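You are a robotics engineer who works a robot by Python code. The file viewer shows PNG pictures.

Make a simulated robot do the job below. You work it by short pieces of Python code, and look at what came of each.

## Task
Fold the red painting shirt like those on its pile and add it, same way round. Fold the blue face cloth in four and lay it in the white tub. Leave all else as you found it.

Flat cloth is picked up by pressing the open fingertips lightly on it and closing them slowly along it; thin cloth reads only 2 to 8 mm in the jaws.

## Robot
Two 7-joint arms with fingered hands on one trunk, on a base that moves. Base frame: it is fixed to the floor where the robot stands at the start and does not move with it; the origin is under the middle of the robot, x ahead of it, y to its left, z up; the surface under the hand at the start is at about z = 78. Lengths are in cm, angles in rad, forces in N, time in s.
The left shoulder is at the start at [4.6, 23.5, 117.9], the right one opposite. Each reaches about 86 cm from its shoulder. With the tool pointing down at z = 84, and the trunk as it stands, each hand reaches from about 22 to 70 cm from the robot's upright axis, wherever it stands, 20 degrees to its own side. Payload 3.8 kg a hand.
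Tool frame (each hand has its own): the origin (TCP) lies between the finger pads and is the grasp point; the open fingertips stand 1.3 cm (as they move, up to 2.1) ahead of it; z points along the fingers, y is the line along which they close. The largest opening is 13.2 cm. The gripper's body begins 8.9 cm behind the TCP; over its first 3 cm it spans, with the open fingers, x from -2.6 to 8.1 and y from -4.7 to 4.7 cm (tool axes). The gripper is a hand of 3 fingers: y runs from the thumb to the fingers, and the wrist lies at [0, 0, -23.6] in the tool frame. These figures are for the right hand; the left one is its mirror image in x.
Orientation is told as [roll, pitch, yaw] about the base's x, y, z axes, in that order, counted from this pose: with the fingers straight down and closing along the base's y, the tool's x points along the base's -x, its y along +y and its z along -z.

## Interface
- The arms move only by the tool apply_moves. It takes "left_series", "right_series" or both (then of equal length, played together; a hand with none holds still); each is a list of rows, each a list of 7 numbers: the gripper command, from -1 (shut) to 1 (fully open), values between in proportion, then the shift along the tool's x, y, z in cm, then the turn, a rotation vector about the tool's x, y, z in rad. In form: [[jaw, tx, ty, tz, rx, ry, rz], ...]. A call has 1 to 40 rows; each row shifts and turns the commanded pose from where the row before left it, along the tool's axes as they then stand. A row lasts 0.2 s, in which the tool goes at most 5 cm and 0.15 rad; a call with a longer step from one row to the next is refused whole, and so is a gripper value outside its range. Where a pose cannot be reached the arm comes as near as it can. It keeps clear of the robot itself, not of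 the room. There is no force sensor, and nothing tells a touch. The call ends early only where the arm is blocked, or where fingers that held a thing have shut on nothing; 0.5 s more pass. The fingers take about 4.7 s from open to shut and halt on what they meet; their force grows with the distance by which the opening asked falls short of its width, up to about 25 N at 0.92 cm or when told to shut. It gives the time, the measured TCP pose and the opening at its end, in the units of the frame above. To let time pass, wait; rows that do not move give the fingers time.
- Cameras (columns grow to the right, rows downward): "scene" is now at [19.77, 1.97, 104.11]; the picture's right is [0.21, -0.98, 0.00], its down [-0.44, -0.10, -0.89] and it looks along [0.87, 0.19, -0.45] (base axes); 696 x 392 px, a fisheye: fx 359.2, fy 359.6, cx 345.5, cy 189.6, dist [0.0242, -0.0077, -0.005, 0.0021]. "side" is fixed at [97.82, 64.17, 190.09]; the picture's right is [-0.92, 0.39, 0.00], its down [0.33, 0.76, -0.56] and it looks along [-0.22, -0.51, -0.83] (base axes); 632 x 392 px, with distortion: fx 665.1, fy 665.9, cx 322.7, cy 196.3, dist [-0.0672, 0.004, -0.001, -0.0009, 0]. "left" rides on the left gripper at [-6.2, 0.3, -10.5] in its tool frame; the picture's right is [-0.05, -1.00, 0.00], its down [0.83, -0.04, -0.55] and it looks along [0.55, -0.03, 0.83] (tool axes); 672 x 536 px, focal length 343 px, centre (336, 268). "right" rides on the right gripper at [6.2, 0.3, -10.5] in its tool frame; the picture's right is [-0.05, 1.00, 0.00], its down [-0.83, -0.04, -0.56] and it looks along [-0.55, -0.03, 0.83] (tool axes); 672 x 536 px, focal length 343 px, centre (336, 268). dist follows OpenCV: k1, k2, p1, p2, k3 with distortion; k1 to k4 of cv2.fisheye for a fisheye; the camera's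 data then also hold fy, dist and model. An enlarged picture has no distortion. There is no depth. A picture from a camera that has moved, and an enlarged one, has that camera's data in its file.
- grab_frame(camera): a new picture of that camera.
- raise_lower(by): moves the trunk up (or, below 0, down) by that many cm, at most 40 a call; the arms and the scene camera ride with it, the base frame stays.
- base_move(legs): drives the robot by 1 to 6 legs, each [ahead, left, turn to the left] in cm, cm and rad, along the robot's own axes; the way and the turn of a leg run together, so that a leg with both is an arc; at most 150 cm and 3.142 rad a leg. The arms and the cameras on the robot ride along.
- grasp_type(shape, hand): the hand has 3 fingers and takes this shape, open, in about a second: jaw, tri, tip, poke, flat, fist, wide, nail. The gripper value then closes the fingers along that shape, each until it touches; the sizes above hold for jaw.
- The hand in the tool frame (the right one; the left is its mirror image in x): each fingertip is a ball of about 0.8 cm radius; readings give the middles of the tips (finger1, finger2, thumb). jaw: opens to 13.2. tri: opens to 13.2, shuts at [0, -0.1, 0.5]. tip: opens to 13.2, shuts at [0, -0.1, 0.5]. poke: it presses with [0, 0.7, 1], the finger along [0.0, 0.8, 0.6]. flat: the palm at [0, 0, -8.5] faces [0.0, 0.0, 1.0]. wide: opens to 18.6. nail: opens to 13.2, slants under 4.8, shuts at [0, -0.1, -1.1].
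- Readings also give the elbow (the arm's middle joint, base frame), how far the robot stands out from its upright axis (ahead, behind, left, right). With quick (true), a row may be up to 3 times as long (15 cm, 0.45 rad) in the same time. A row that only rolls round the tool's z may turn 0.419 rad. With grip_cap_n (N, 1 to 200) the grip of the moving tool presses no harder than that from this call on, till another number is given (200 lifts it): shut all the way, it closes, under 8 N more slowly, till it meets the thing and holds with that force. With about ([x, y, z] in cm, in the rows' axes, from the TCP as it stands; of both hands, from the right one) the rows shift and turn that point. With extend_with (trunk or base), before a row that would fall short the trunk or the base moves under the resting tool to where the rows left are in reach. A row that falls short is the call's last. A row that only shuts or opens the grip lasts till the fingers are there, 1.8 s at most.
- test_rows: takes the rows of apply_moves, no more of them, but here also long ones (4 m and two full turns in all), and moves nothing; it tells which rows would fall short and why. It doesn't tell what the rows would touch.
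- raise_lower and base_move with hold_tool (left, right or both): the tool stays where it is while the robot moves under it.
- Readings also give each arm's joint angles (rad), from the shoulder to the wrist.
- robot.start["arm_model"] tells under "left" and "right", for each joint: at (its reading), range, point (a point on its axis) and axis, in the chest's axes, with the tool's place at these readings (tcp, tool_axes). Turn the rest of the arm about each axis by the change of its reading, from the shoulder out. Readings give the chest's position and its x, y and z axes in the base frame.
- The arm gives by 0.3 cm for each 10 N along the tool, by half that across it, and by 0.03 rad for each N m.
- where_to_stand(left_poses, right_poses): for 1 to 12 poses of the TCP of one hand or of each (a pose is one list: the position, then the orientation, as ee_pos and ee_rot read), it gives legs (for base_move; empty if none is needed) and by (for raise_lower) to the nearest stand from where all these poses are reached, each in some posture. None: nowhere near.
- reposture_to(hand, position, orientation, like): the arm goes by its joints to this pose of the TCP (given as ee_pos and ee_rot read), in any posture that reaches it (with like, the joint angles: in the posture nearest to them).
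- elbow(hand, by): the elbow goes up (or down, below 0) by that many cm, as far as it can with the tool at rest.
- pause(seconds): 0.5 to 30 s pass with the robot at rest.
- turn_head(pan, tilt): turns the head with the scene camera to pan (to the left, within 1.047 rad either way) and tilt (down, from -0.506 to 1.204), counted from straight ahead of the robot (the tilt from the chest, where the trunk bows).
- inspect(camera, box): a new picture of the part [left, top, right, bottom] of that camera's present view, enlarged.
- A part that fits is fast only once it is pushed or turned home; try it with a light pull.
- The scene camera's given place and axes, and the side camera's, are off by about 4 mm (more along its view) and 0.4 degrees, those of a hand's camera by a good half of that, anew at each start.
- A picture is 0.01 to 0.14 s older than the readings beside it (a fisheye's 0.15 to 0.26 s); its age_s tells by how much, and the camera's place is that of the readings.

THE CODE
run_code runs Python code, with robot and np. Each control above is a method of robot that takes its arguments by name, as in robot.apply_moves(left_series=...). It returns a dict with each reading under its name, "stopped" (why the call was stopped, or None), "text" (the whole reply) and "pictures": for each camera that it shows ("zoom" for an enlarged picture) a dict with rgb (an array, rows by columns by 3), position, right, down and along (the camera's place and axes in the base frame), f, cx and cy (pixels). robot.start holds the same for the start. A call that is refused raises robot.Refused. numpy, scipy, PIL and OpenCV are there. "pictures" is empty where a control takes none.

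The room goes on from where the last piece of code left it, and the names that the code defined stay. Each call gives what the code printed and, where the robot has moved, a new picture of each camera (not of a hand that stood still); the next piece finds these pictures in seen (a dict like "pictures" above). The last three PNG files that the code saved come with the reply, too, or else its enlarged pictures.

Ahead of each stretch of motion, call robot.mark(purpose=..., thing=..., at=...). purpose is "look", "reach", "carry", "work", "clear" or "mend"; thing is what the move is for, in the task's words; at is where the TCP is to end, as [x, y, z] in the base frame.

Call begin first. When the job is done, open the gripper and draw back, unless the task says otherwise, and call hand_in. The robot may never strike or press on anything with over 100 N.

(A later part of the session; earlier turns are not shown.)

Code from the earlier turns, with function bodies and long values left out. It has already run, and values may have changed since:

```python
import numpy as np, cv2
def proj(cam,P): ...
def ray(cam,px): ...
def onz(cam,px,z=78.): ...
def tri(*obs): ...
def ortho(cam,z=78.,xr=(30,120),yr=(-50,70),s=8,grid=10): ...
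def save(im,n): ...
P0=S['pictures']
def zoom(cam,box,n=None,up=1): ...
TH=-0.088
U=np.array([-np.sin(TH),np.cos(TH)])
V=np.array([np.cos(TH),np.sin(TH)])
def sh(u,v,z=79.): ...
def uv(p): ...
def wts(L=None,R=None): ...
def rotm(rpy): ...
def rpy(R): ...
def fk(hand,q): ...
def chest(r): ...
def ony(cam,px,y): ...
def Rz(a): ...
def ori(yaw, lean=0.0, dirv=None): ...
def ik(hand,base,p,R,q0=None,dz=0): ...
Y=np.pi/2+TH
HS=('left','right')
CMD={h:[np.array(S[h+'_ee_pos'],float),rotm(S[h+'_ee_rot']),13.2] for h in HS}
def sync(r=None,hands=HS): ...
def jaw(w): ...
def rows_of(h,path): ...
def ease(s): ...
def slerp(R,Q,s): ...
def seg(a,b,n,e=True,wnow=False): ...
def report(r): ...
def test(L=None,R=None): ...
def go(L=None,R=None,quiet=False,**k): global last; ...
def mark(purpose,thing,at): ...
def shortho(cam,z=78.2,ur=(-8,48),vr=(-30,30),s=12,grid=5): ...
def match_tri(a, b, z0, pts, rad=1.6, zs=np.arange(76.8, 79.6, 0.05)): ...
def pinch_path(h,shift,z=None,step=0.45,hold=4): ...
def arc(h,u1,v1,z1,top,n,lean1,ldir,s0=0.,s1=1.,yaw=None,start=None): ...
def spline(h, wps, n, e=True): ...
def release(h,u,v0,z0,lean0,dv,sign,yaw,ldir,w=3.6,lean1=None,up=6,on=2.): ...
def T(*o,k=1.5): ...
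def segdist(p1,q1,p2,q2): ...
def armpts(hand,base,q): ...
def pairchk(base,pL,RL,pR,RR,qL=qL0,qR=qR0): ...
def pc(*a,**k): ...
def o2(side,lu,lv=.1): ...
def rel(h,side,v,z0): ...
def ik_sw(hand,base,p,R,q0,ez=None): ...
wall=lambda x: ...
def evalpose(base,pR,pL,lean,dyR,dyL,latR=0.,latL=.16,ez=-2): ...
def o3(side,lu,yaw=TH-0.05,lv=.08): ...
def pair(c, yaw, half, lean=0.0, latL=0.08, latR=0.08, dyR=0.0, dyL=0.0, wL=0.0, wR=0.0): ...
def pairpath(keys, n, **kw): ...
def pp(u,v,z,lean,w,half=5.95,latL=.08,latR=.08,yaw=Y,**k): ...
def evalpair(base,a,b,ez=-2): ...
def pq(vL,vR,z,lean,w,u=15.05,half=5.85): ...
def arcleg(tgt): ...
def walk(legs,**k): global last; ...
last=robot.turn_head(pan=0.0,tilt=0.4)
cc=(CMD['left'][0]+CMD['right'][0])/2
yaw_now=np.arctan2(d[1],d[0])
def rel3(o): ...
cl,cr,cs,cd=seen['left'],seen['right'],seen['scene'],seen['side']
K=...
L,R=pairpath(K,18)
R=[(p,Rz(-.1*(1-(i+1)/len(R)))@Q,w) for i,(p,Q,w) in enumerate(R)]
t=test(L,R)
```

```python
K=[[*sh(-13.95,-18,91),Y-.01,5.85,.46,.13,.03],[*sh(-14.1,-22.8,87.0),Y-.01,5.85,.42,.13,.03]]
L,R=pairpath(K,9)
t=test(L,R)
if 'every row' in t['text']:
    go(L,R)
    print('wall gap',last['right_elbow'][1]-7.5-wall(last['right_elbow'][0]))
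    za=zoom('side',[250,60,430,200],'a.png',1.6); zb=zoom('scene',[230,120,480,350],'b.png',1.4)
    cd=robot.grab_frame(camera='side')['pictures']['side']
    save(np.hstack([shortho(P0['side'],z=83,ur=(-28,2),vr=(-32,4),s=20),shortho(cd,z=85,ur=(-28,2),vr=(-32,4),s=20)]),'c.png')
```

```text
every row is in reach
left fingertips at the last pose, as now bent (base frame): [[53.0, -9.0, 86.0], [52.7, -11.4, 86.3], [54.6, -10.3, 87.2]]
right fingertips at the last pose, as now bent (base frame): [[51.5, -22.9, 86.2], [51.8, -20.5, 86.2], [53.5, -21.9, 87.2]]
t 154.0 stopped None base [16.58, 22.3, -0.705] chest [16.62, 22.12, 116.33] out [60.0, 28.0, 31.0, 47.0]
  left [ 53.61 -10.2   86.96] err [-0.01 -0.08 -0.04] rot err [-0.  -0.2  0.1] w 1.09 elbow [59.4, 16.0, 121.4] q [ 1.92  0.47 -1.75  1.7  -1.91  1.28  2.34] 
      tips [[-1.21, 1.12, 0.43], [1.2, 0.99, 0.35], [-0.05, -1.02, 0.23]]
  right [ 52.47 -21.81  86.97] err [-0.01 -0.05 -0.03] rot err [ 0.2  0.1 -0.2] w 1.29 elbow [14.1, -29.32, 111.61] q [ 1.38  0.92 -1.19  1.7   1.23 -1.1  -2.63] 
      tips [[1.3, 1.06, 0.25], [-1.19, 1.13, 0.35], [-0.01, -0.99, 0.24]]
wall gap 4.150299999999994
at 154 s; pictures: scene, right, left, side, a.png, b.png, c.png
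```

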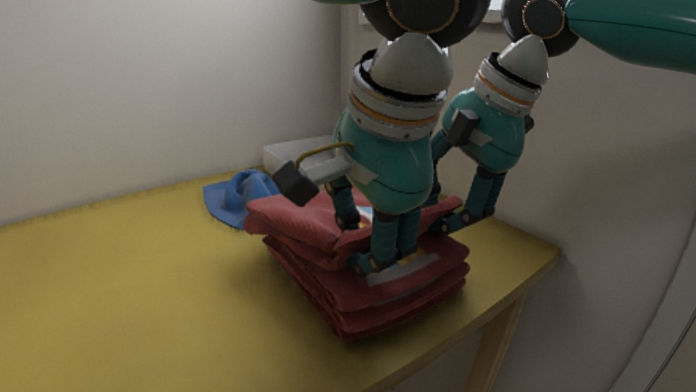

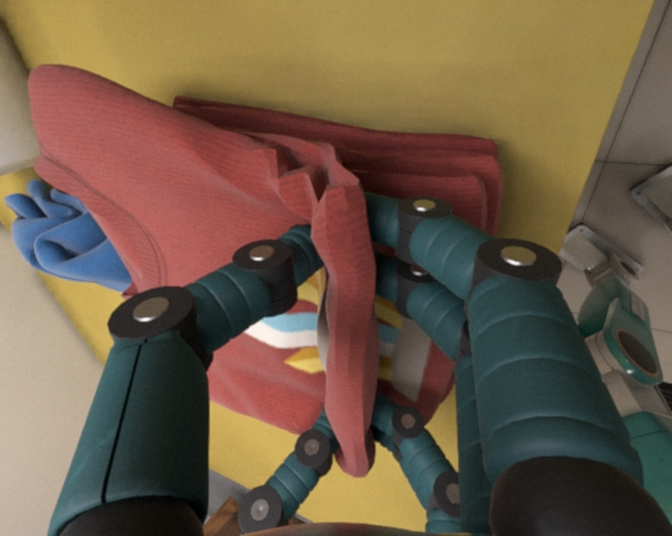

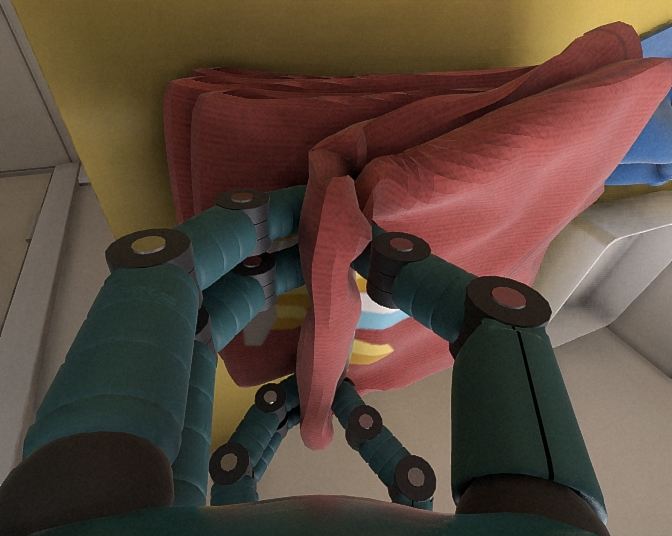

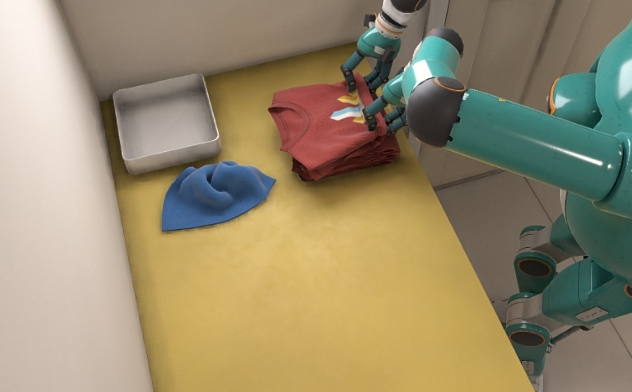

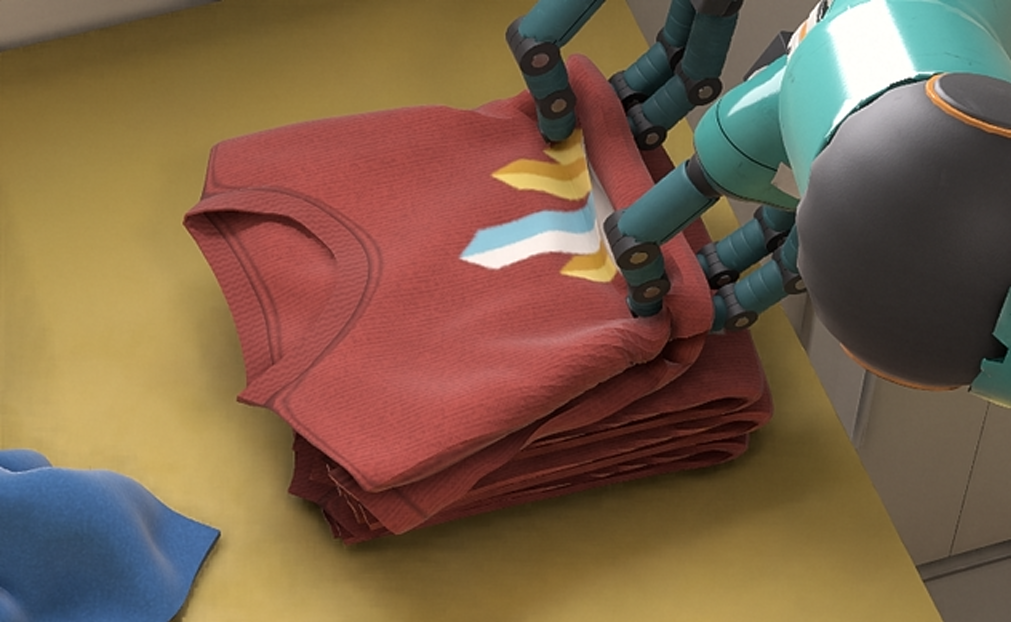

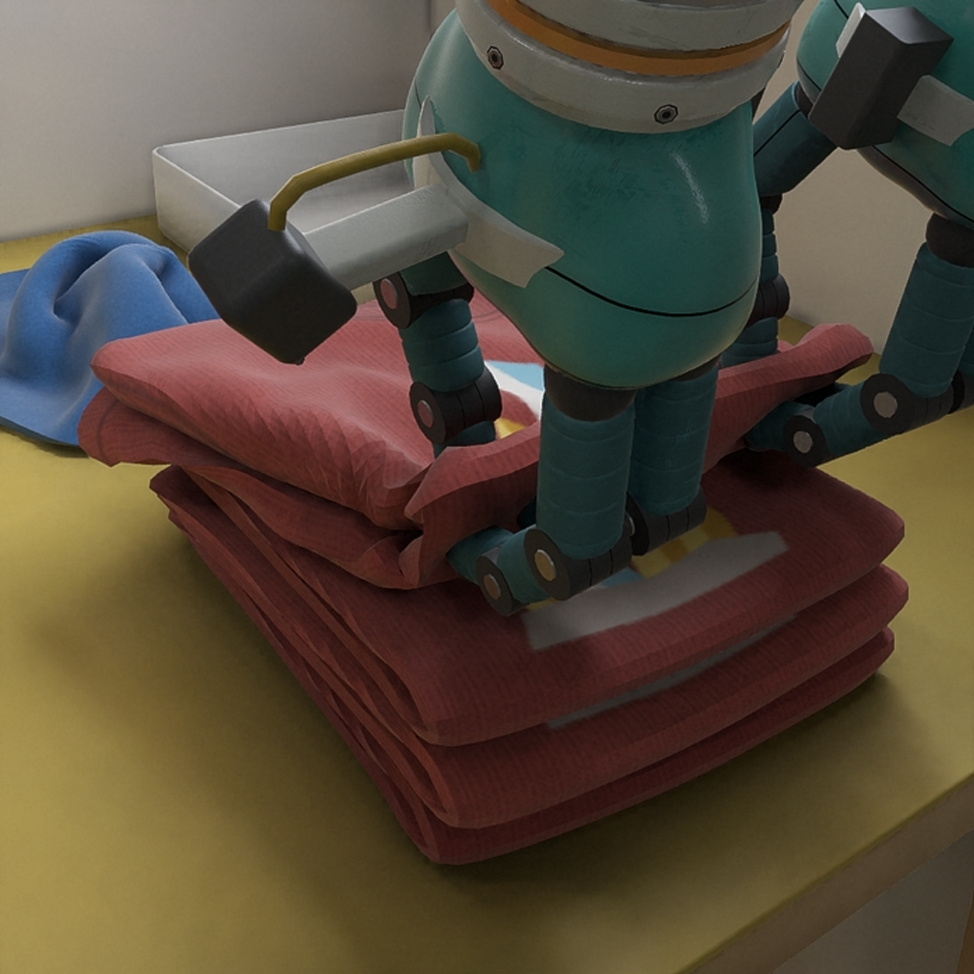

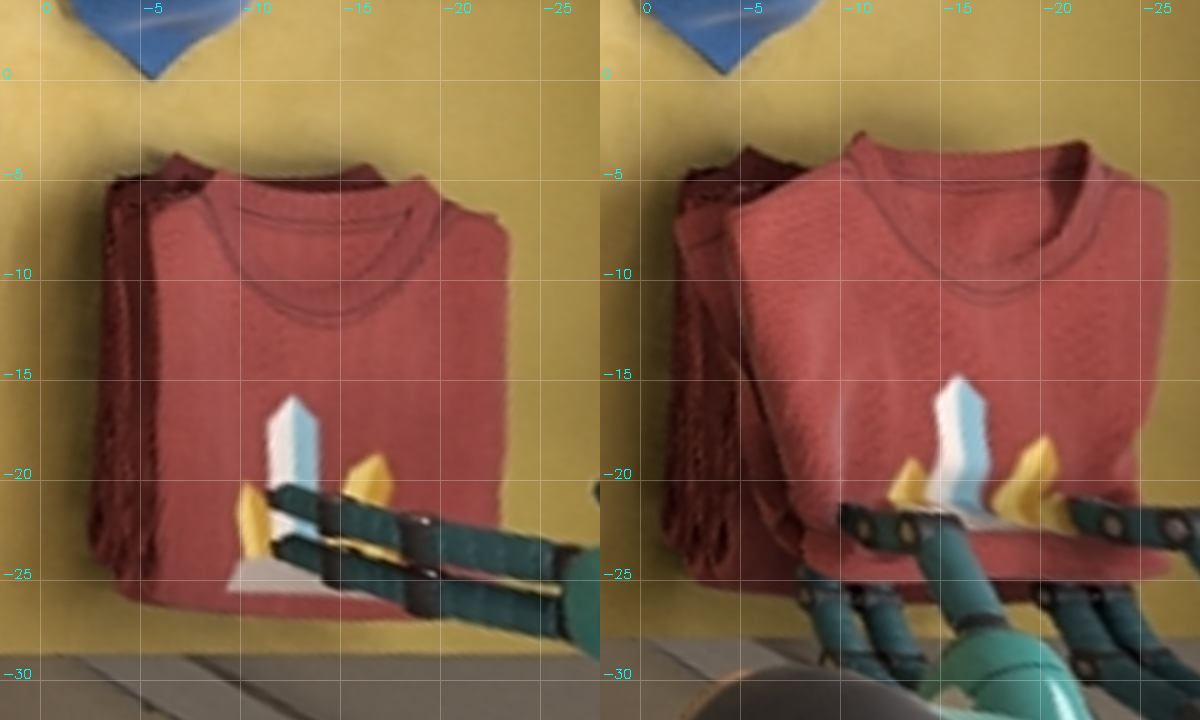

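```python
cl,cr,cs,cd=seen['left'],seen['right'],seen['scene'],seen['side']
def T2(*o):
    P,e=tri(*[(c,np.array(p)/k) for c,p,k in o]); return np.r_[uv(P),P[2]],e
print('sh L',T2((za,(366,489),1.6),(zb,(92,368),1.4)))
print('hem L',T2((za,(402,533),1.6),(zb,(108,465),1.4)),T2((za,(402,533),1.6),(cl,(618,22),1)))
print('sh R',T2((za,(213,147),1.6),(cr,(34,68),1)))
print('collar R',T2((za,(185,217),1.6),(cr,(33,165),1)),'collar L',T2((za,(238,400),1.6),(cr,(122,294),1)))
print('fold corner R',T2((za,(577,55),1.6),(zb,(862,332),1.4),(cr,(345,186),1)),'L',T2((zb,(305,305),1.4),(cl,(340,178),1)))
zc=zoom('right',[0,40,360,330],'a.png',1.5); zd=zoom('left',[300,0,672,300],'b.png',1.5); ze=zoom('side',[260,90,350,190],'c.png',1.8)
```

```text
sh L (array([-3.77, -6.47, 85.52]), [0.24, 0.24])
hem L (array([-3.34, -7.93, 82.34]), [0.11, 0.11]) (array([-2.05, -7.74, 83.64]), [0.46, 0.46])
sh R (array([-25.99,  -5.81,  84.78]), [0.24, 0.24])
collar R (array([-21.29,  -3.16,  85.83]), [0.16, 0.16]) collar L (array([-10.86,  -2.76,  84.84]), [0.22, 0.22])
fold corner R (array([-23.17, -23.51,  88.12]), [0.46, 0.17, 0.37]) L (array([ -0.9 , -27.14,  95.54]), [0.13, 0.13])
at 154 s; pictures: a.png, b.png, c.png
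```

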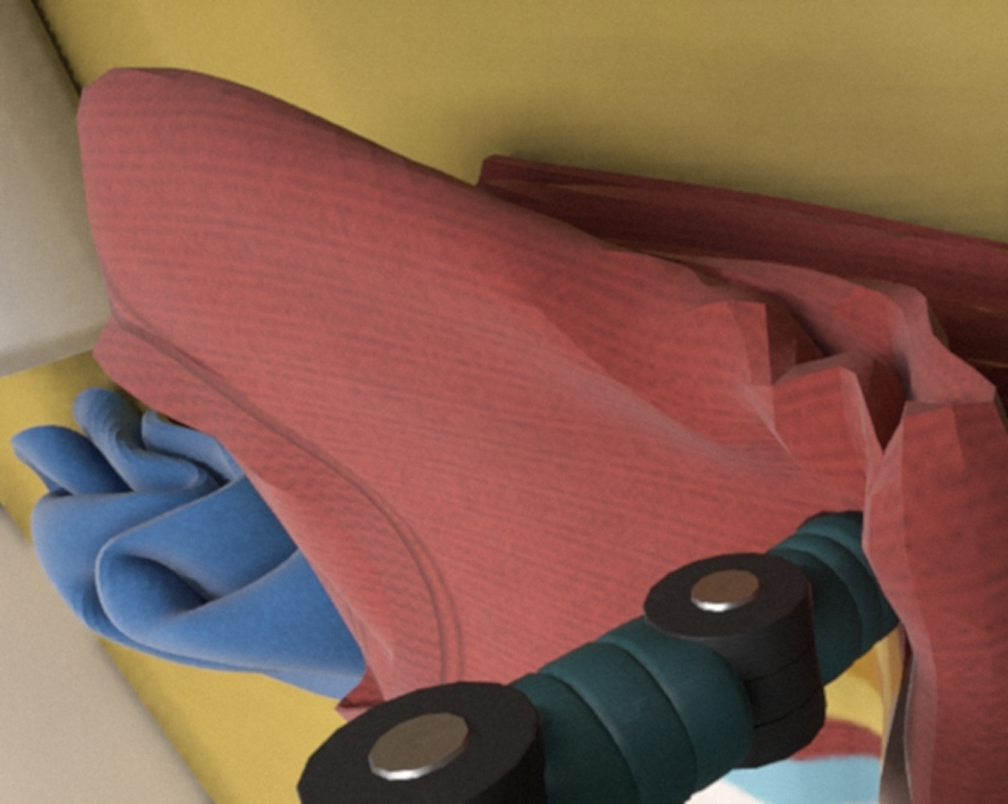

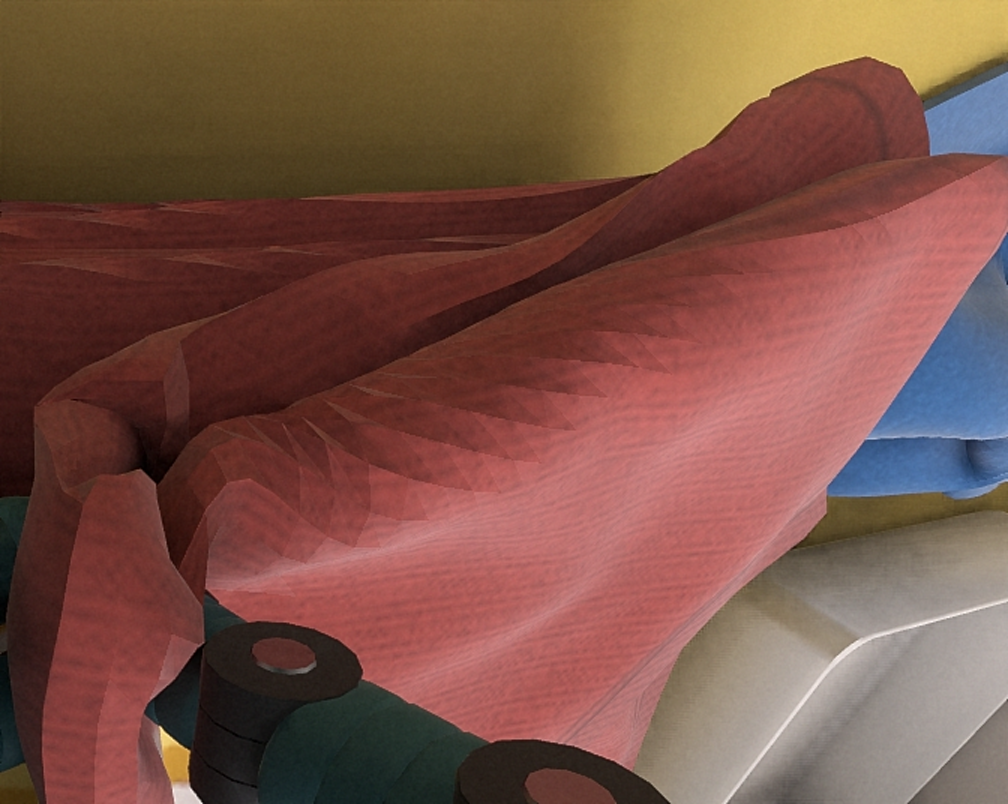

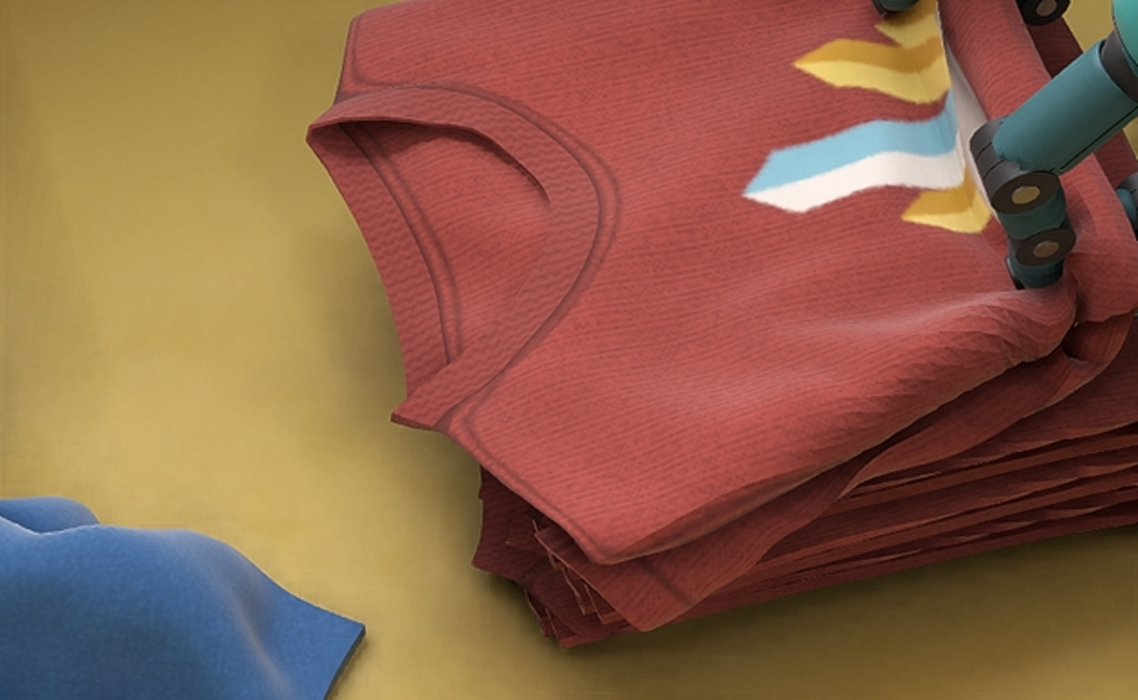

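```python
kw=dict(half=5.85,latL=.13,latR=.03,yaw=Y-.01)
a=pp(-14.1,-23.4,86.7,.40,0,**kw); b=pp(-14.1,-25.3,86.6,.2,3.4,**kw); c=pp(-14.1,-27.6,86.5,.08,3.4,**kw); d=pp(-13.5,-26.5,92,.05,4.5,**kw)
L=[];R=[]
for P,i in ((L,0),(R,1)):
    P+=seg(CMD[HS[i]],a[i],3); P+=seg(P[-1],b[i],7,e=False); P+=seg(P[-1],c[i],5,e=False); P+=seg(P[-1],d[i],6)
print(evalpair(last['robot x, y, heading'],*c),evalpair(last['robot x, y, heading'],*d))
t=test(L,R)
if 'every row' in t['text']:
    mark('clear','red painting shirt',d[0][0])
    go(L,R)
    print('wall gap',last['right_elbow'][1]-7.5-wall(last['right_elbow'][0]))
    za=zoom('side',[250,60,430,200],'a.png',1.6); zb=zoom('scene',[230,120,480,350],'b.png',1.4)
    cd=robot.grab_frame(camera='side')['pictures']['side']
    save(np.hstack([shortho(P0['side'],z=83,ur=(-28,2),vr=(-32,4),s=20),shortho(cd,z=85.3,ur=(-28,2),vr=(-32,4),s=20)]),'c.png')
```

```text
{'e': 0.0, 'elR': 1.59, 'elL': 1.67, 'q7': -2.73, 'gap': 5.33, 'd': 15.46} {'e': 0.0, 'elR': 1.54, 'elL': 1.69, 'q7': -2.73, 'gap': 5.89, 'd': 15.47}
every row is in reach
left fingertips at the last pose, as now bent (base frame): [[49.1, -8.1, 91.3], [48.9, -10.4, 91.7], [51.0, -9.4, 91.8]]
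right fingertips at the last pose, as now bent (base frame): [[47.7, -21.9, 91.6], [47.9, -19.5, 91.6], [49.9, -20.9, 91.8]]
t 158.5 stopped None base [16.58, 22.3, -0.705] chest [16.62, 22.13, 116.33] out [59.0, 28.0, 34.0, 44.0]
  left [49.93 -9.24 91.96] err [-0.06 -0.04 -0.04] rot err [-0.2  0.  -0.2] w 4.45 elbow [62.29, 20.02, 122.1] q [ 1.88  0.62 -1.54  1.7  -1.55  1.23  2.07] 
      tips [[-1.19, 3.13, 0.54], [1.15, 3.0, 0.56], [-0.01, -3.03, 0.34]]
  right [ 48.84 -20.9   92.02] err [-0.   -0.06  0.02] rot err [-0.1 -0.6  0.3] w 4.41 elbow [18.3, -28.11, 116.0] q [ 1.58  0.85 -1.21  1.55  1.54 -1.5  -2.72] 
      tips [[1.18, 3.1, 0.52], [-1.27, 3.07, 0.5], [0.01, -3.07, 0.42]]
wall gap 5.7089
at 159 s; pictures: scene, right, left, side, a.png, b.png, c.png
```

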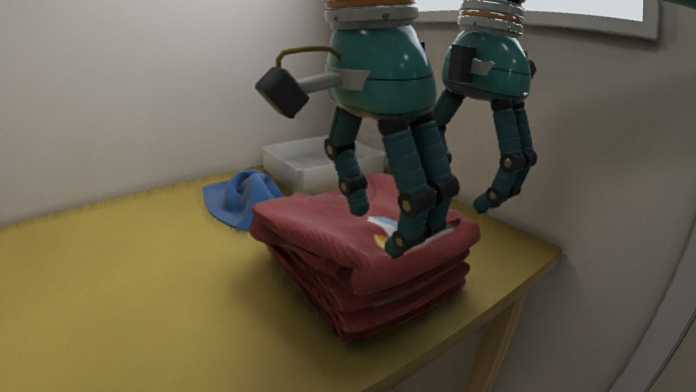

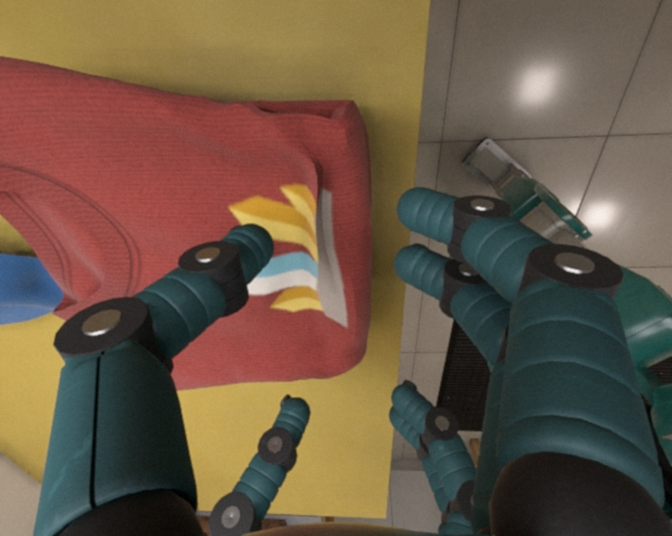

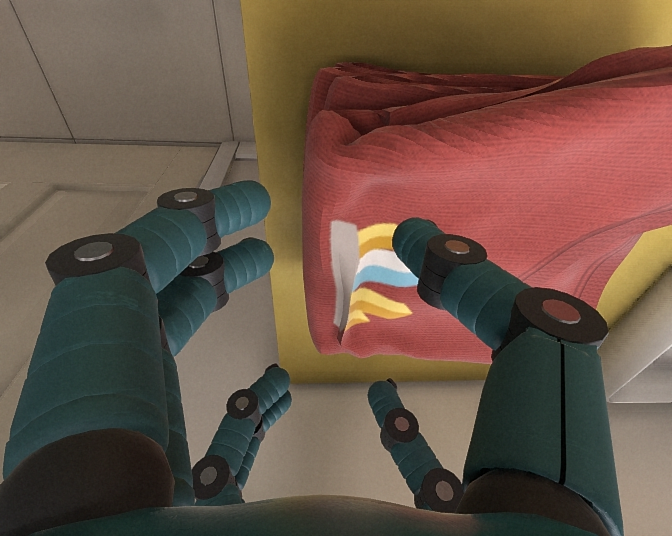

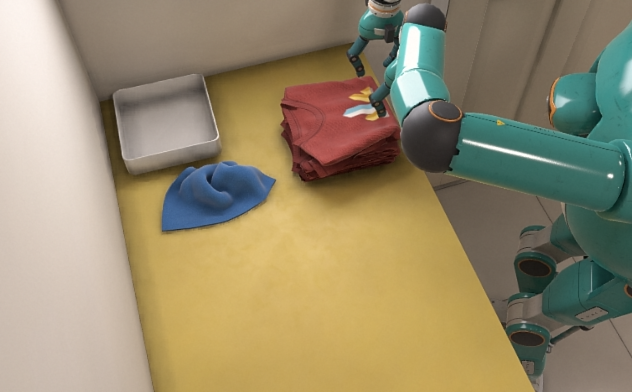

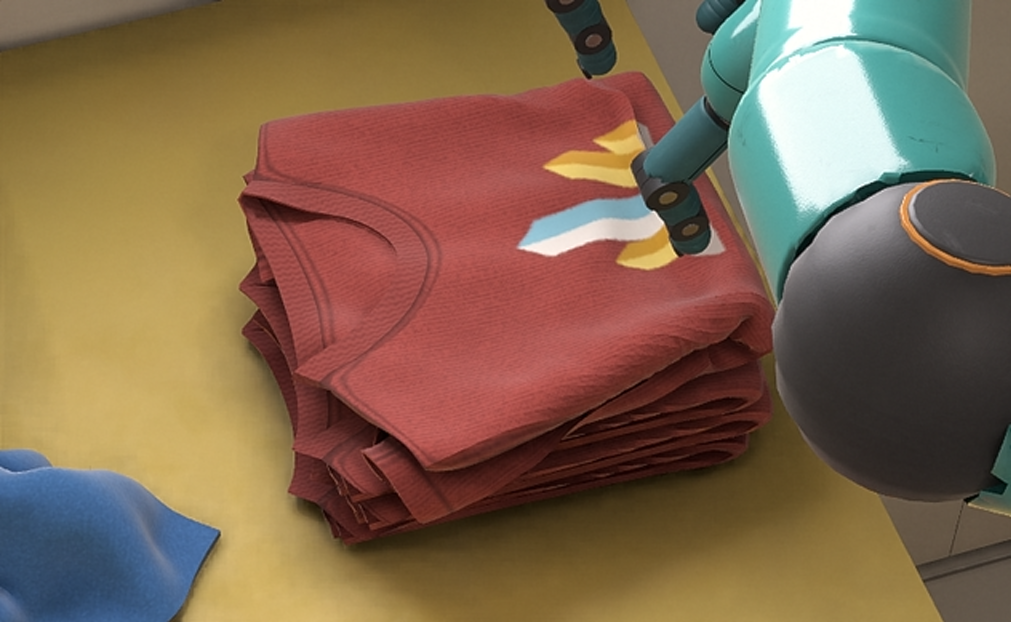

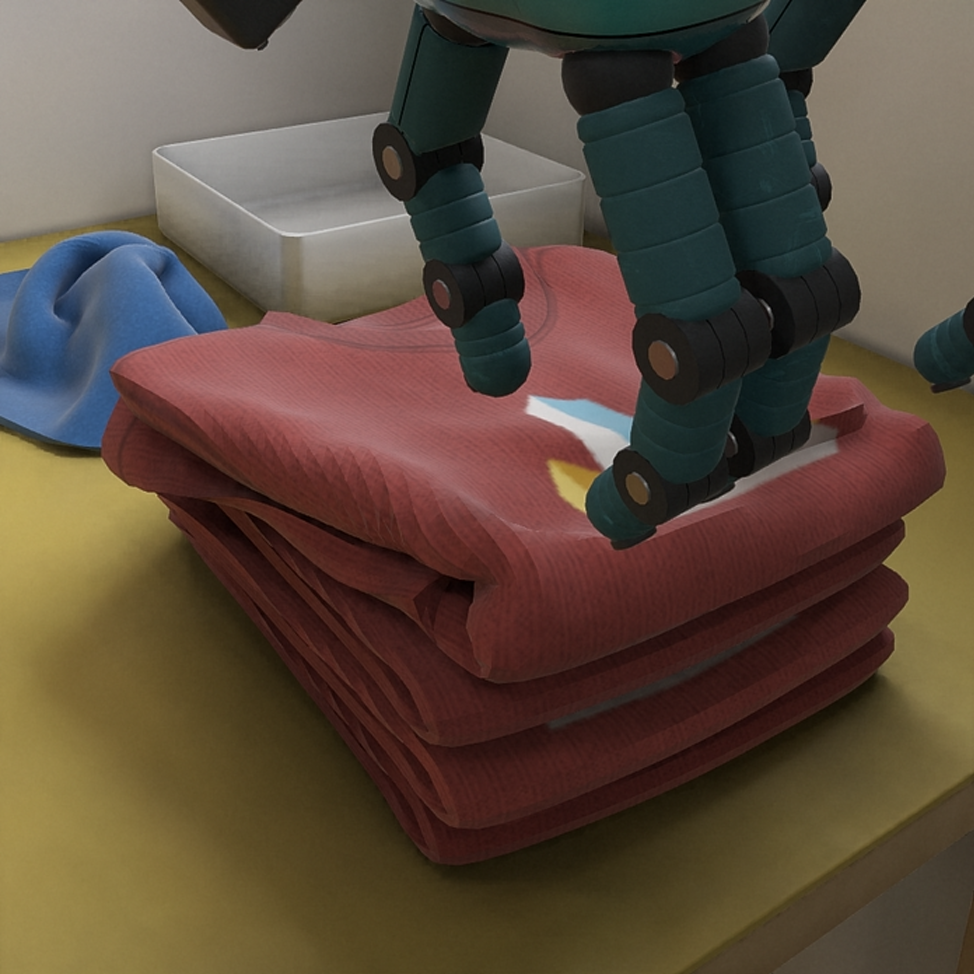

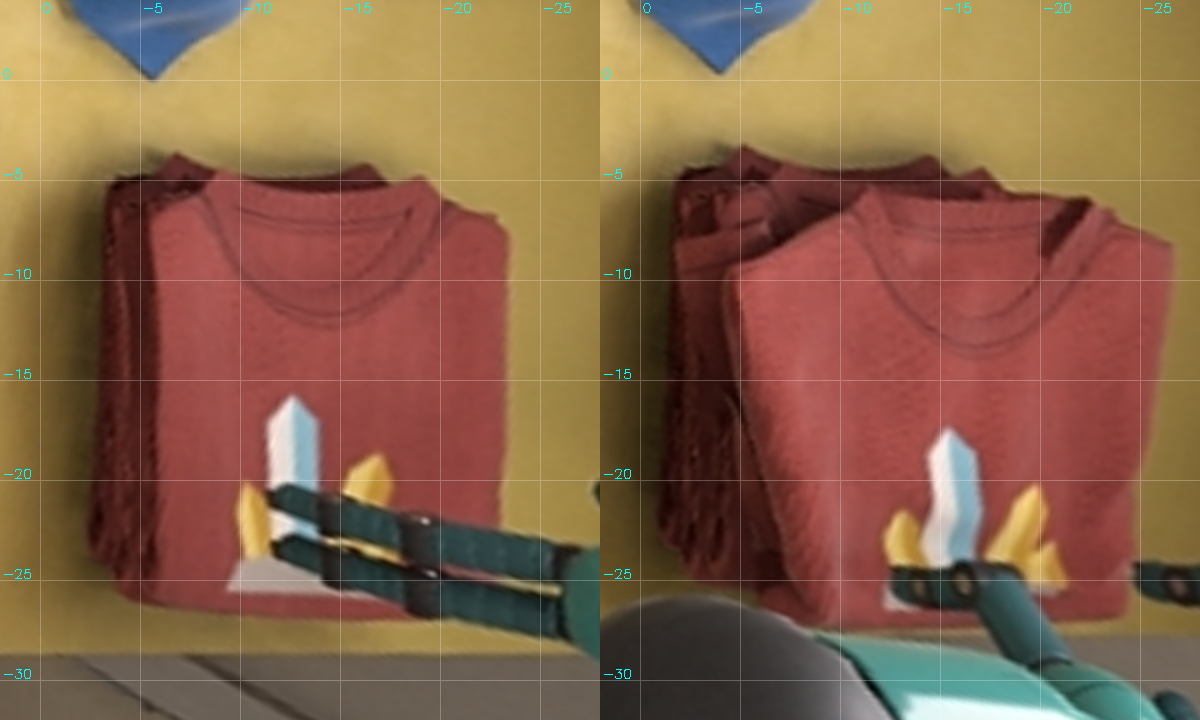

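```python
cl,cr,cs,cd=seen['left'],seen['right'],seen['scene'],seen['side']
print('sh L',T2((za,(430,468),1.6),(zb,(111,374),1.4)))
print('hem L',T2((za,(420,524),1.6),(zb,(108,470),1.4)))
print('sh R',T2((za,(263,125),1.6),(zb,(612,258),1.4)))
print('print tip',T2((za,(518,248),1.6),(zb,(528,396),1.4)))
print('fold L',T2((za,(770,352),1.6),(zb,(485,676),1.4),(cl,(316,120),1)))
print('fold R',T2((za,(640,75),1.6),(zb,(935,440),1.4),(cr,(352,103),1)))
def o4(lu,lv,yaw=TH):
    d=U*lu+V*lv+1e-9; return ori(yaw,np.linalg.norm(d),d)
def ev(base,a,b,qL=(1.7,.4,-1.5,1.3,-1.4,1.3,.3),qR=(1.5,.7,-1.35,1.3,1.4,-1.4,-1.)):
    o={}
    for h,(p,R),q0 in (('left',a,qL),('right',b,qR)):
        w=p-23.6*R[:,2]; e,q,el=ik_sw(h,base,p,R,np.array(q0),(w[2]+118)/2-1); o[h]=(e,q,el,w)
    r,l=o['right'],o['left']
    return {k:round(float(v),2) for k,v in dict(eL=l[0],eR=r[0],elR=r[1][3],elL=l[1][3],q7=r[1][6],gap=r[2][1]-7.5-wall(r[2][0]),d=segdist(r[2],r[3],l[2],l[3])).items()}
for base in [(16.6,22.3,-.705),(22,15,-.55),(24,13,-.5),(22,11,-.4),(26,14,-.55)]:
    print(base,ev(base,(sh(-5,-11,85),o4(.2,0)),(sh(-24,-11,85.5),o4(-.2,0))))
```

```text
sh L (array([-3.42, -9.28, 86.45]), [0.16, 0.16])
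hem L (array([-3.16, -8.76, 82.7 ]), [0.23, 0.23])
sh R (array([-26.47,  -8.33,  85.14]), [0.08, 0.08])
print tip (array([-14.73, -17.25,  85.66]), [0.21, 0.21])
fold L (array([ -5.84, -26.83,  84.66]), [0.53, 0.21, 0.46])
fold R (array([-23.23, -26.8 ,  85.63]), [0.4, 0.17, 0.32])
(16.6, 22.3, -0.705) {'eL': 0.0, 'eR': 3.62, 'elR': 0.19, 'elL': 1.38, 'q7': -1.92, 'gap': 20.71, 'd': 25.98}
(22, 15, -0.55) {'eL': 0.0, 'eR': 0.0, 'elR': 1.09, 'elL': 1.65, 'q7': -1.38, 'gap': 2.82, 'd': 28.38}
(24, 13, -0.5) {'eL': 0.0, 'eR': 0.0, 'elR': 1.34, 'elL': 1.73, 'q7': -1.24, 'gap': -1.54, 'd': 28.38}
(22, 11, -0.4) {'eL': 0.0, 'eR': 0.0, 'elR': 1.41, 'elL': 1.63, 'q7': -1.15, 'gap': -3.98, 'd': 28.38}
(26, 14, -0.55) {'eL': 0.0, 'eR': 0.0, 'elR': 1.35, 'elL': 1.8, 'q7': -1.26, 'gap': -0.78, 'd': 28.38}
at 159 s; pictures: none, as the robot has not moved
```

```python
for base in [(22,16,-.58),(23,17,-.62),(24,18,-.62),(22,18,-.55),(25,19,-.62)]:
    print(base)
    for uR,lu in [(-23.4,-.11),(-20.4,-.35),(-23.5,0)]:
        print('   ',ev(base,(sh(-5,-11,85),o4(.25,0)),(sh(uR,-10.5,85.3),o4(lu,0))))
```

```text
(22, 16, -0.58)
    {'eL': 0.0, 'eR': 0.0, 'elR': 1.04, 'elL': 1.68, 'q7': -1.37, 'gap': 5.36, 'd': 26.85}
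    {'eL': 0.0, 'eR': 0.0, 'elR': 0.95, 'elL': 1.68, 'q7': -1.49, 'gap': 5.4, 'd': 29.34}
    {'eL': 0.0, 'eR': 0.0, 'elR': 1.09, 'elL': 1.68, 'q7': -1.28, 'gap': 5.71, 'd': 24.37}
(23, 17, -0.62)
    {'eL': 0.0, 'eR': 0.0, 'elR': 1.0, 'elL': 1.72, 'q7': -1.41, 'gap': 6.63, 'd': 26.85}
    {'eL': 0.0, 'eR': 0.0, 'elR': 0.91, 'elL': 1.72, 'q7': -1.54, 'gap': 6.79, 'd': 29.34}
    {'eL': 0.0, 'eR': 0.0, 'elR': 1.06, 'elL': 1.72, 'q7': -1.32, 'gap': 6.89, 'd': 24.37}
(24, 18, -0.62)
    {'eL': 0.0, 'eR': 0.0, 'elR': 1.04, 'elL': 1.71, 'q7': -1.41, 'gap': 6.75, 'd': 26.85}
    {'eL': 0.0, 'eR': 0.0, 'elR': 0.94, 'elL': 1.71, 'q7': -1.54, 'gap': 6.92, 'd': 29.34}
    {'eL': 0.0, 'eR': 0.0, 'elR': 1.1, 'elL': 1.71, 'q7': -1.32, 'gap': 6.98, 'd': 24.37}
(22, 18, -0.55)
    {'eL': 0.0, 'eR': 0.0, 'elR': 1.03, 'elL': 1.57, 'q7': -1.4, 'gap': 6.48, 'd': 26.85}
    {'eL': 0.0, 'eR': 0.0, 'elR': 0.93, 'elL': 1.57, 'q7': -1.53, 'gap': 6.62, 'd': 29.34}
    {'eL': 0.0, 'eR': 0.0, 'elR': 1.09, 'elL': 1.57, 'q7': -1.31, 'gap': 6.74, 'd': 24.37}
(25, 19, -0.62)
    {'eL': 0.0, 'eR': 0.0, 'elR': 1.07, 'elL': 1.69, 'q7': -1.42, 'gap': 6.95, 'd': 26.85}
    {'eL': 0.0, 'eR': 0.0, 'elR': 0.97, 'elL': 1.69, 'q7': -1.55, 'gap': 7.12, 'd': 29.33}
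    {'eL': 0.0, 'eR': 0.0, 'elR': 1.14, 'elL': 1.69, 'q7': -1.33, 'gap': 7.15, 'd': 24.37}
at 159 s; pictures: none, as the robot has not moved
```

```python
def pre(tgt,p,R):
    # pose now that becomes (p,R) after riding to base tgt
    b=np.array(last['robot x, y, heading']); D=Rz(b[2]-tgt[2])
    return D@(p-np.array([tgt[0],tgt[1],0]))+np.array([b[0],b[1],0]),D@R
B=(23.5,18,-.6)
pR,RR=pre(B,sh(-23.4,-10.5,90.5),o4(-.11,0)); pL,RL=pre(B,sh(-4.5,-11.5,91),o4(.22,0))
L=seg(CMD['left'],(pL,RL,5.4),18); R=seg(CMD['right'],(pR,RR,6.6),18)
t=test(L,R)
if 'every row' in t['text']:
    mark('mend','red painting shirt',sh(-23.4,-10.5,85.4))
    go(L,R); walk([arcleg(B)])
    print('wall gap',last['right_elbow'][1]-7.5-wall(last['right_elbow'][0]))
    for h in HS: print(h,uv(last[h+'_ee_pos']))
```

```text
every row is in reach
left fingertips at the last pose, as now bent (base frame): [[57.1, -4.8, 89.7], [54.7, -4.4, 89.8], [54.8, -10.5, 91.2]]
right fingertips at the last pose, as now bent (base frame): [[52.1, -22.7, 90.3], [54.5, -23.3, 90.3], [52.1, -29.0, 89.7]]
t 162.4 stopped None base [16.58, 22.3, -0.705] chest [16.64, 22.12, 116.31] out [66.0, 28.0, 40.0, 40.0]
  left [55.34 -7.4  90.92] err [-0.   -0.1  -0.08] rot err [0.2 0.2 0.1] w 5.3 elbow [65.29, 25.42, 120.59] q [ 1.78  0.8  -1.51  1.72 -1.54  1.13  0.24] 
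      tips [[-1.21, 3.53, 0.6], [1.19, 3.47, 0.47], [0.04, -3.64, 0.39]]
  right [ 52.76 -26.03  90.54] err [0.06 0.01 0.04] rot err [ 0.  -0.   0.3] w 6.55 elbow [22.51, -25.8, 114.98] q [ 1.6   0.7  -1.21  1.08  1.61 -1.52 -1.38] 
      tips [[1.16, 3.97, 0.49], [-1.25, 4.13, 0.48], [0.05, -4.26, 0.37]]
[[8.112990652640475, 0.7853659143578914, 0.10499999999999998]] []
t 164.1 stopped None base [23.11, 18.21, -0.601] chest [23.74, 17.75, 116.31] out [65.0, 28.0, 40.0, 40.0]
  left [65.23 -7.65 90.97] err [ 9.89 -0.35 -0.03] rot err [ 0.2  0.2 10.4] w 5.3 elbow [71.8, 25.99, 120.6] q [ 1.78  0.8  -1.51  1.72 -1.54  1.13  0.24] 
      tips [[-1.21, 3.53, 0.6], [1.19, 3.47, 0.47], [0.04, -3.64, 0.39]]
  right [ 64.55 -26.46  90.55] err [11.85 -0.42  0.05] rot err [-0.  -0.2 10.8] w 6.55 elbow [34.5, -29.31, 114.98] q [ 1.6   0.7  -1.21  1.09  1.61 -1.52 -1.38] 
      tips [[1.23, 4.11, 0.54], [-1.25, 4.13, 0.48], [0.05, -4.26, 0.37]]
wall gap 5.853499999999997
left [ -4.77 -11.39]
right [-23.57 -10.42]
at 164 s; pictures: scene, right, left, side
```

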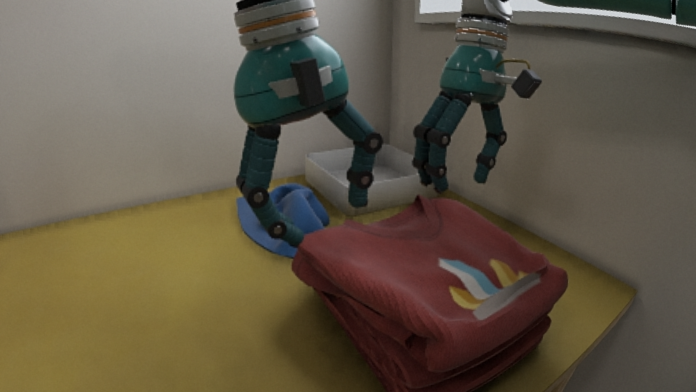

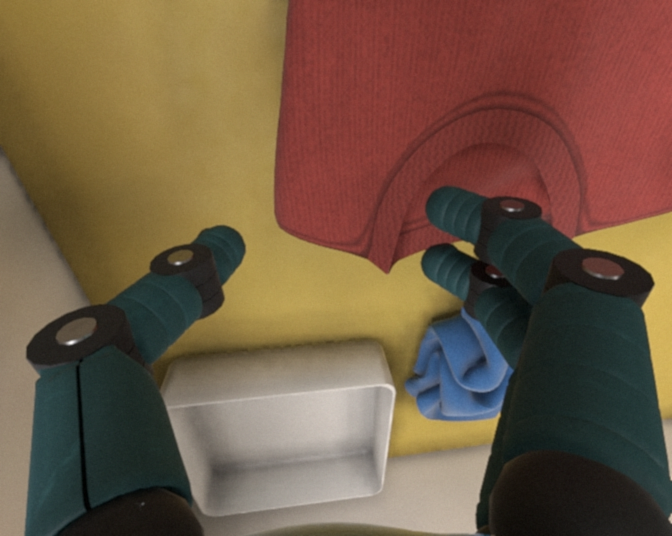

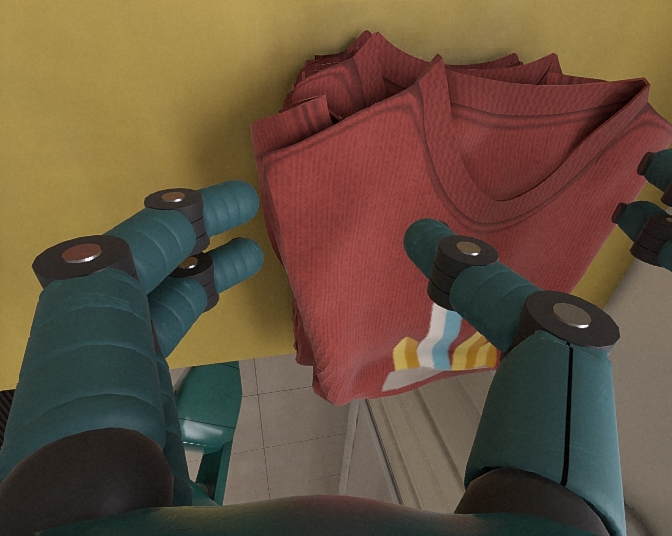

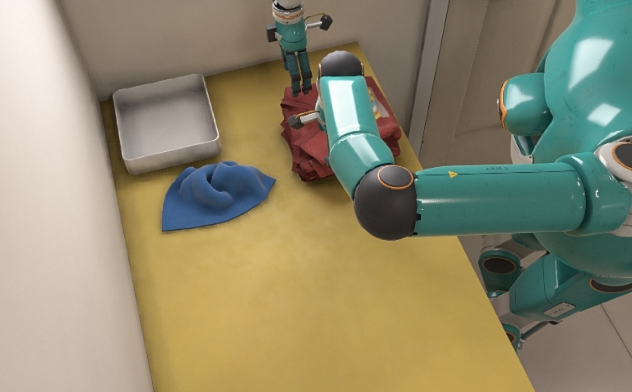

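```python
cl,cr,cs,cd=seen['left'],seen['right'],seen['scene'],seen['side']
print('sh R',T((cr,(277,222)),(za,(263/1.6,125/1.6)),k=1))
print('collar R',T((cr,(388,273)),(cl,(648,78)),(cs,(419,196)),k=1))
print('neck low',T((cr,(510,94)),(cl,(505,227)),k=1))
print('sh L',T((cl,(259,160)),(cs,(300,243)),k=1),'hem L',T((cl,(251,124)),(cs,(293,266)),k=1))
save(np.hstack([shortho(cl,z=85,ur=(-15,2),vr=(-30,0),s=28),shortho(cr,z=85,ur=(-32,-15),vr=(-30,0),s=28)]),'a.png')
zc=zoom('left',[220,20,480,240],'b.png',1.5)
```

```text
sh R (array([-26.29,  -8.64,  85.04]), [0.41, 0.41])
collar R (array([-20.75,  -6.2 ,  86.45]), [0.22, 0.27, 0.39])
neck low (array([-15.78, -14.02,  86.12]), [0.35, 0.35])
sh L (array([-2.89, -9.71, 86.67]), [0.57, 0.57]) hem L (array([-2.5 , -8.85, 83.64]), [0.36, 0.36])
at 164 s; pictures: a.png, b.png
```

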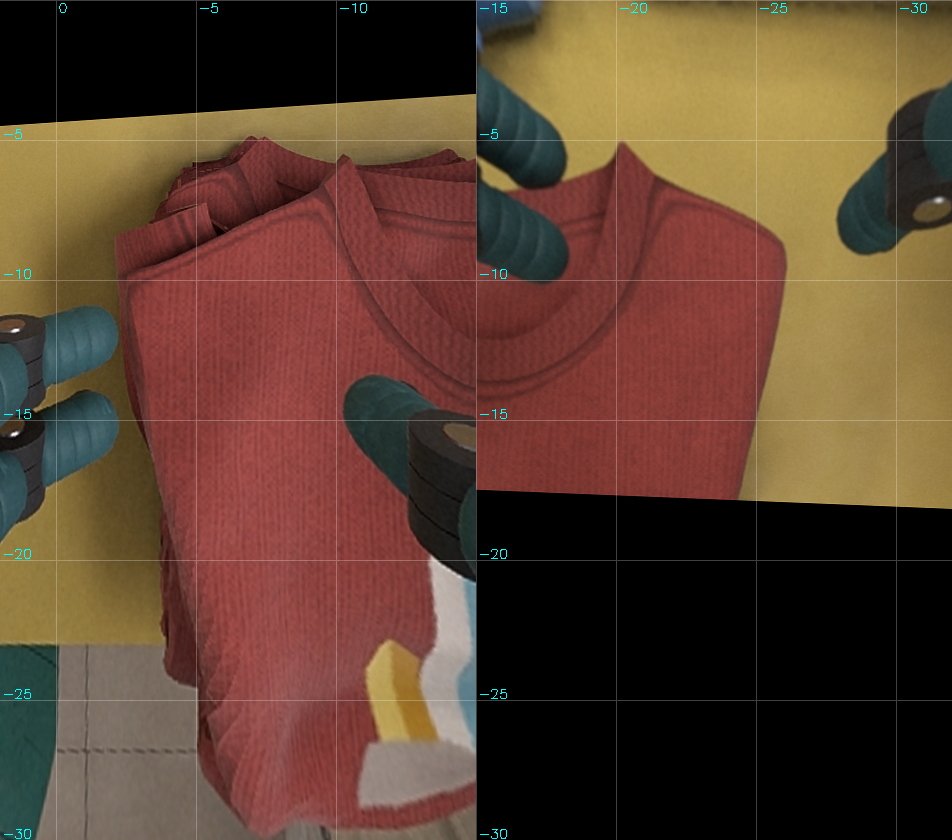

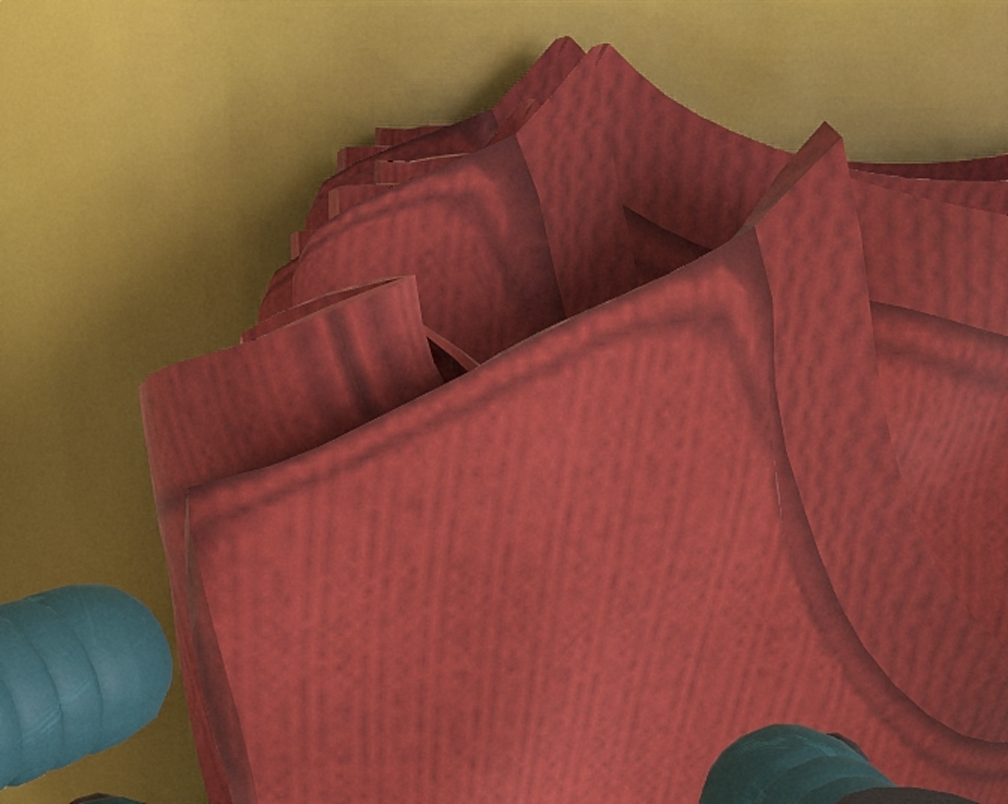

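```python
def tuck(side,u_in,v,z_in,z_out,w0,wend,n,lmax=.33):
    # inner digit stays at (u_in,z_in); outer digit comes in at height z_out (tip centres); side=-1 right edge, +1 left edge
    out=[]
    for i in range(0,n+1):
        w=w0+(wend-w0)*i/n; span=w+1.7; l=min(np.arcsin(np.clip((z_in-(z_out(i/n) if callable(z_out) else z_out))/span,-1,1)),lmax)
        R=o4(side*l,0); mid=sh(u_in+side*span/2*np.cos(l),v,z_in-span/2*np.sin(l))
        out.append((mid-R[:,2]*.45,R,w))
    return out
P=tuck(-1,-18.8,-11.0,85.4,84.5,6.55,1.6,13)
R=spline('right',[(P[0][0]+[0,0,2.5],P[0][1],6.6),P[0]],7)+P[1:]
t=test(None,R)
if 'every row' in t['text']:
    go(None,R)
    print('wall gap',last['right_elbow'][1]-7.5-wall(last['right_elbow'][0]))
    zc=zoom('scene',[380,150,540,290],'a.png',1.3)
```

```text
every row is in reach
right fingertips at the last pose, as now bent (base frame): [[63.5, -19.2, 86.0], [65.8, -19.4, 86.0], [63.9, -27.3, 83.9]]
t 168.6 stopped None base [23.14, 18.2, -0.601] chest [23.76, 17.73, 116.31] out [66.0, 28.0, 40.0, 40.0]
  left [65.26 -7.67 90.95] err [ 0.03 -0.02 -0.02] rot err [0. 0. 0.] w 5.3 elbow [71.8, 25.99, 120.6] q [ 1.78  0.8  -1.51  1.72 -1.54  1.13  0.24] 
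      tips [[-1.21, 3.53, 0.6], [1.19, 3.47, 0.47], [0.04, -3.64, 0.39]]
  right [ 64.38 -23.5   85.75] err [ 0.14 -0.14  0.37] rot err [-0.3 -0.4 -0.6] w 1.64 elbow [33.91, -29.09, 111.0] q [ 1.48  0.67 -1.14  1.05  1.66 -1.46 -1.43] 
      tips [[1.25, 1.31, 0.26], [-1.22, 1.16, 0.46], [0.01, -1.17, 0.17]]
wall gap 6.0245299999999915
at 169 s; pictures: scene, right, side, a.png
```

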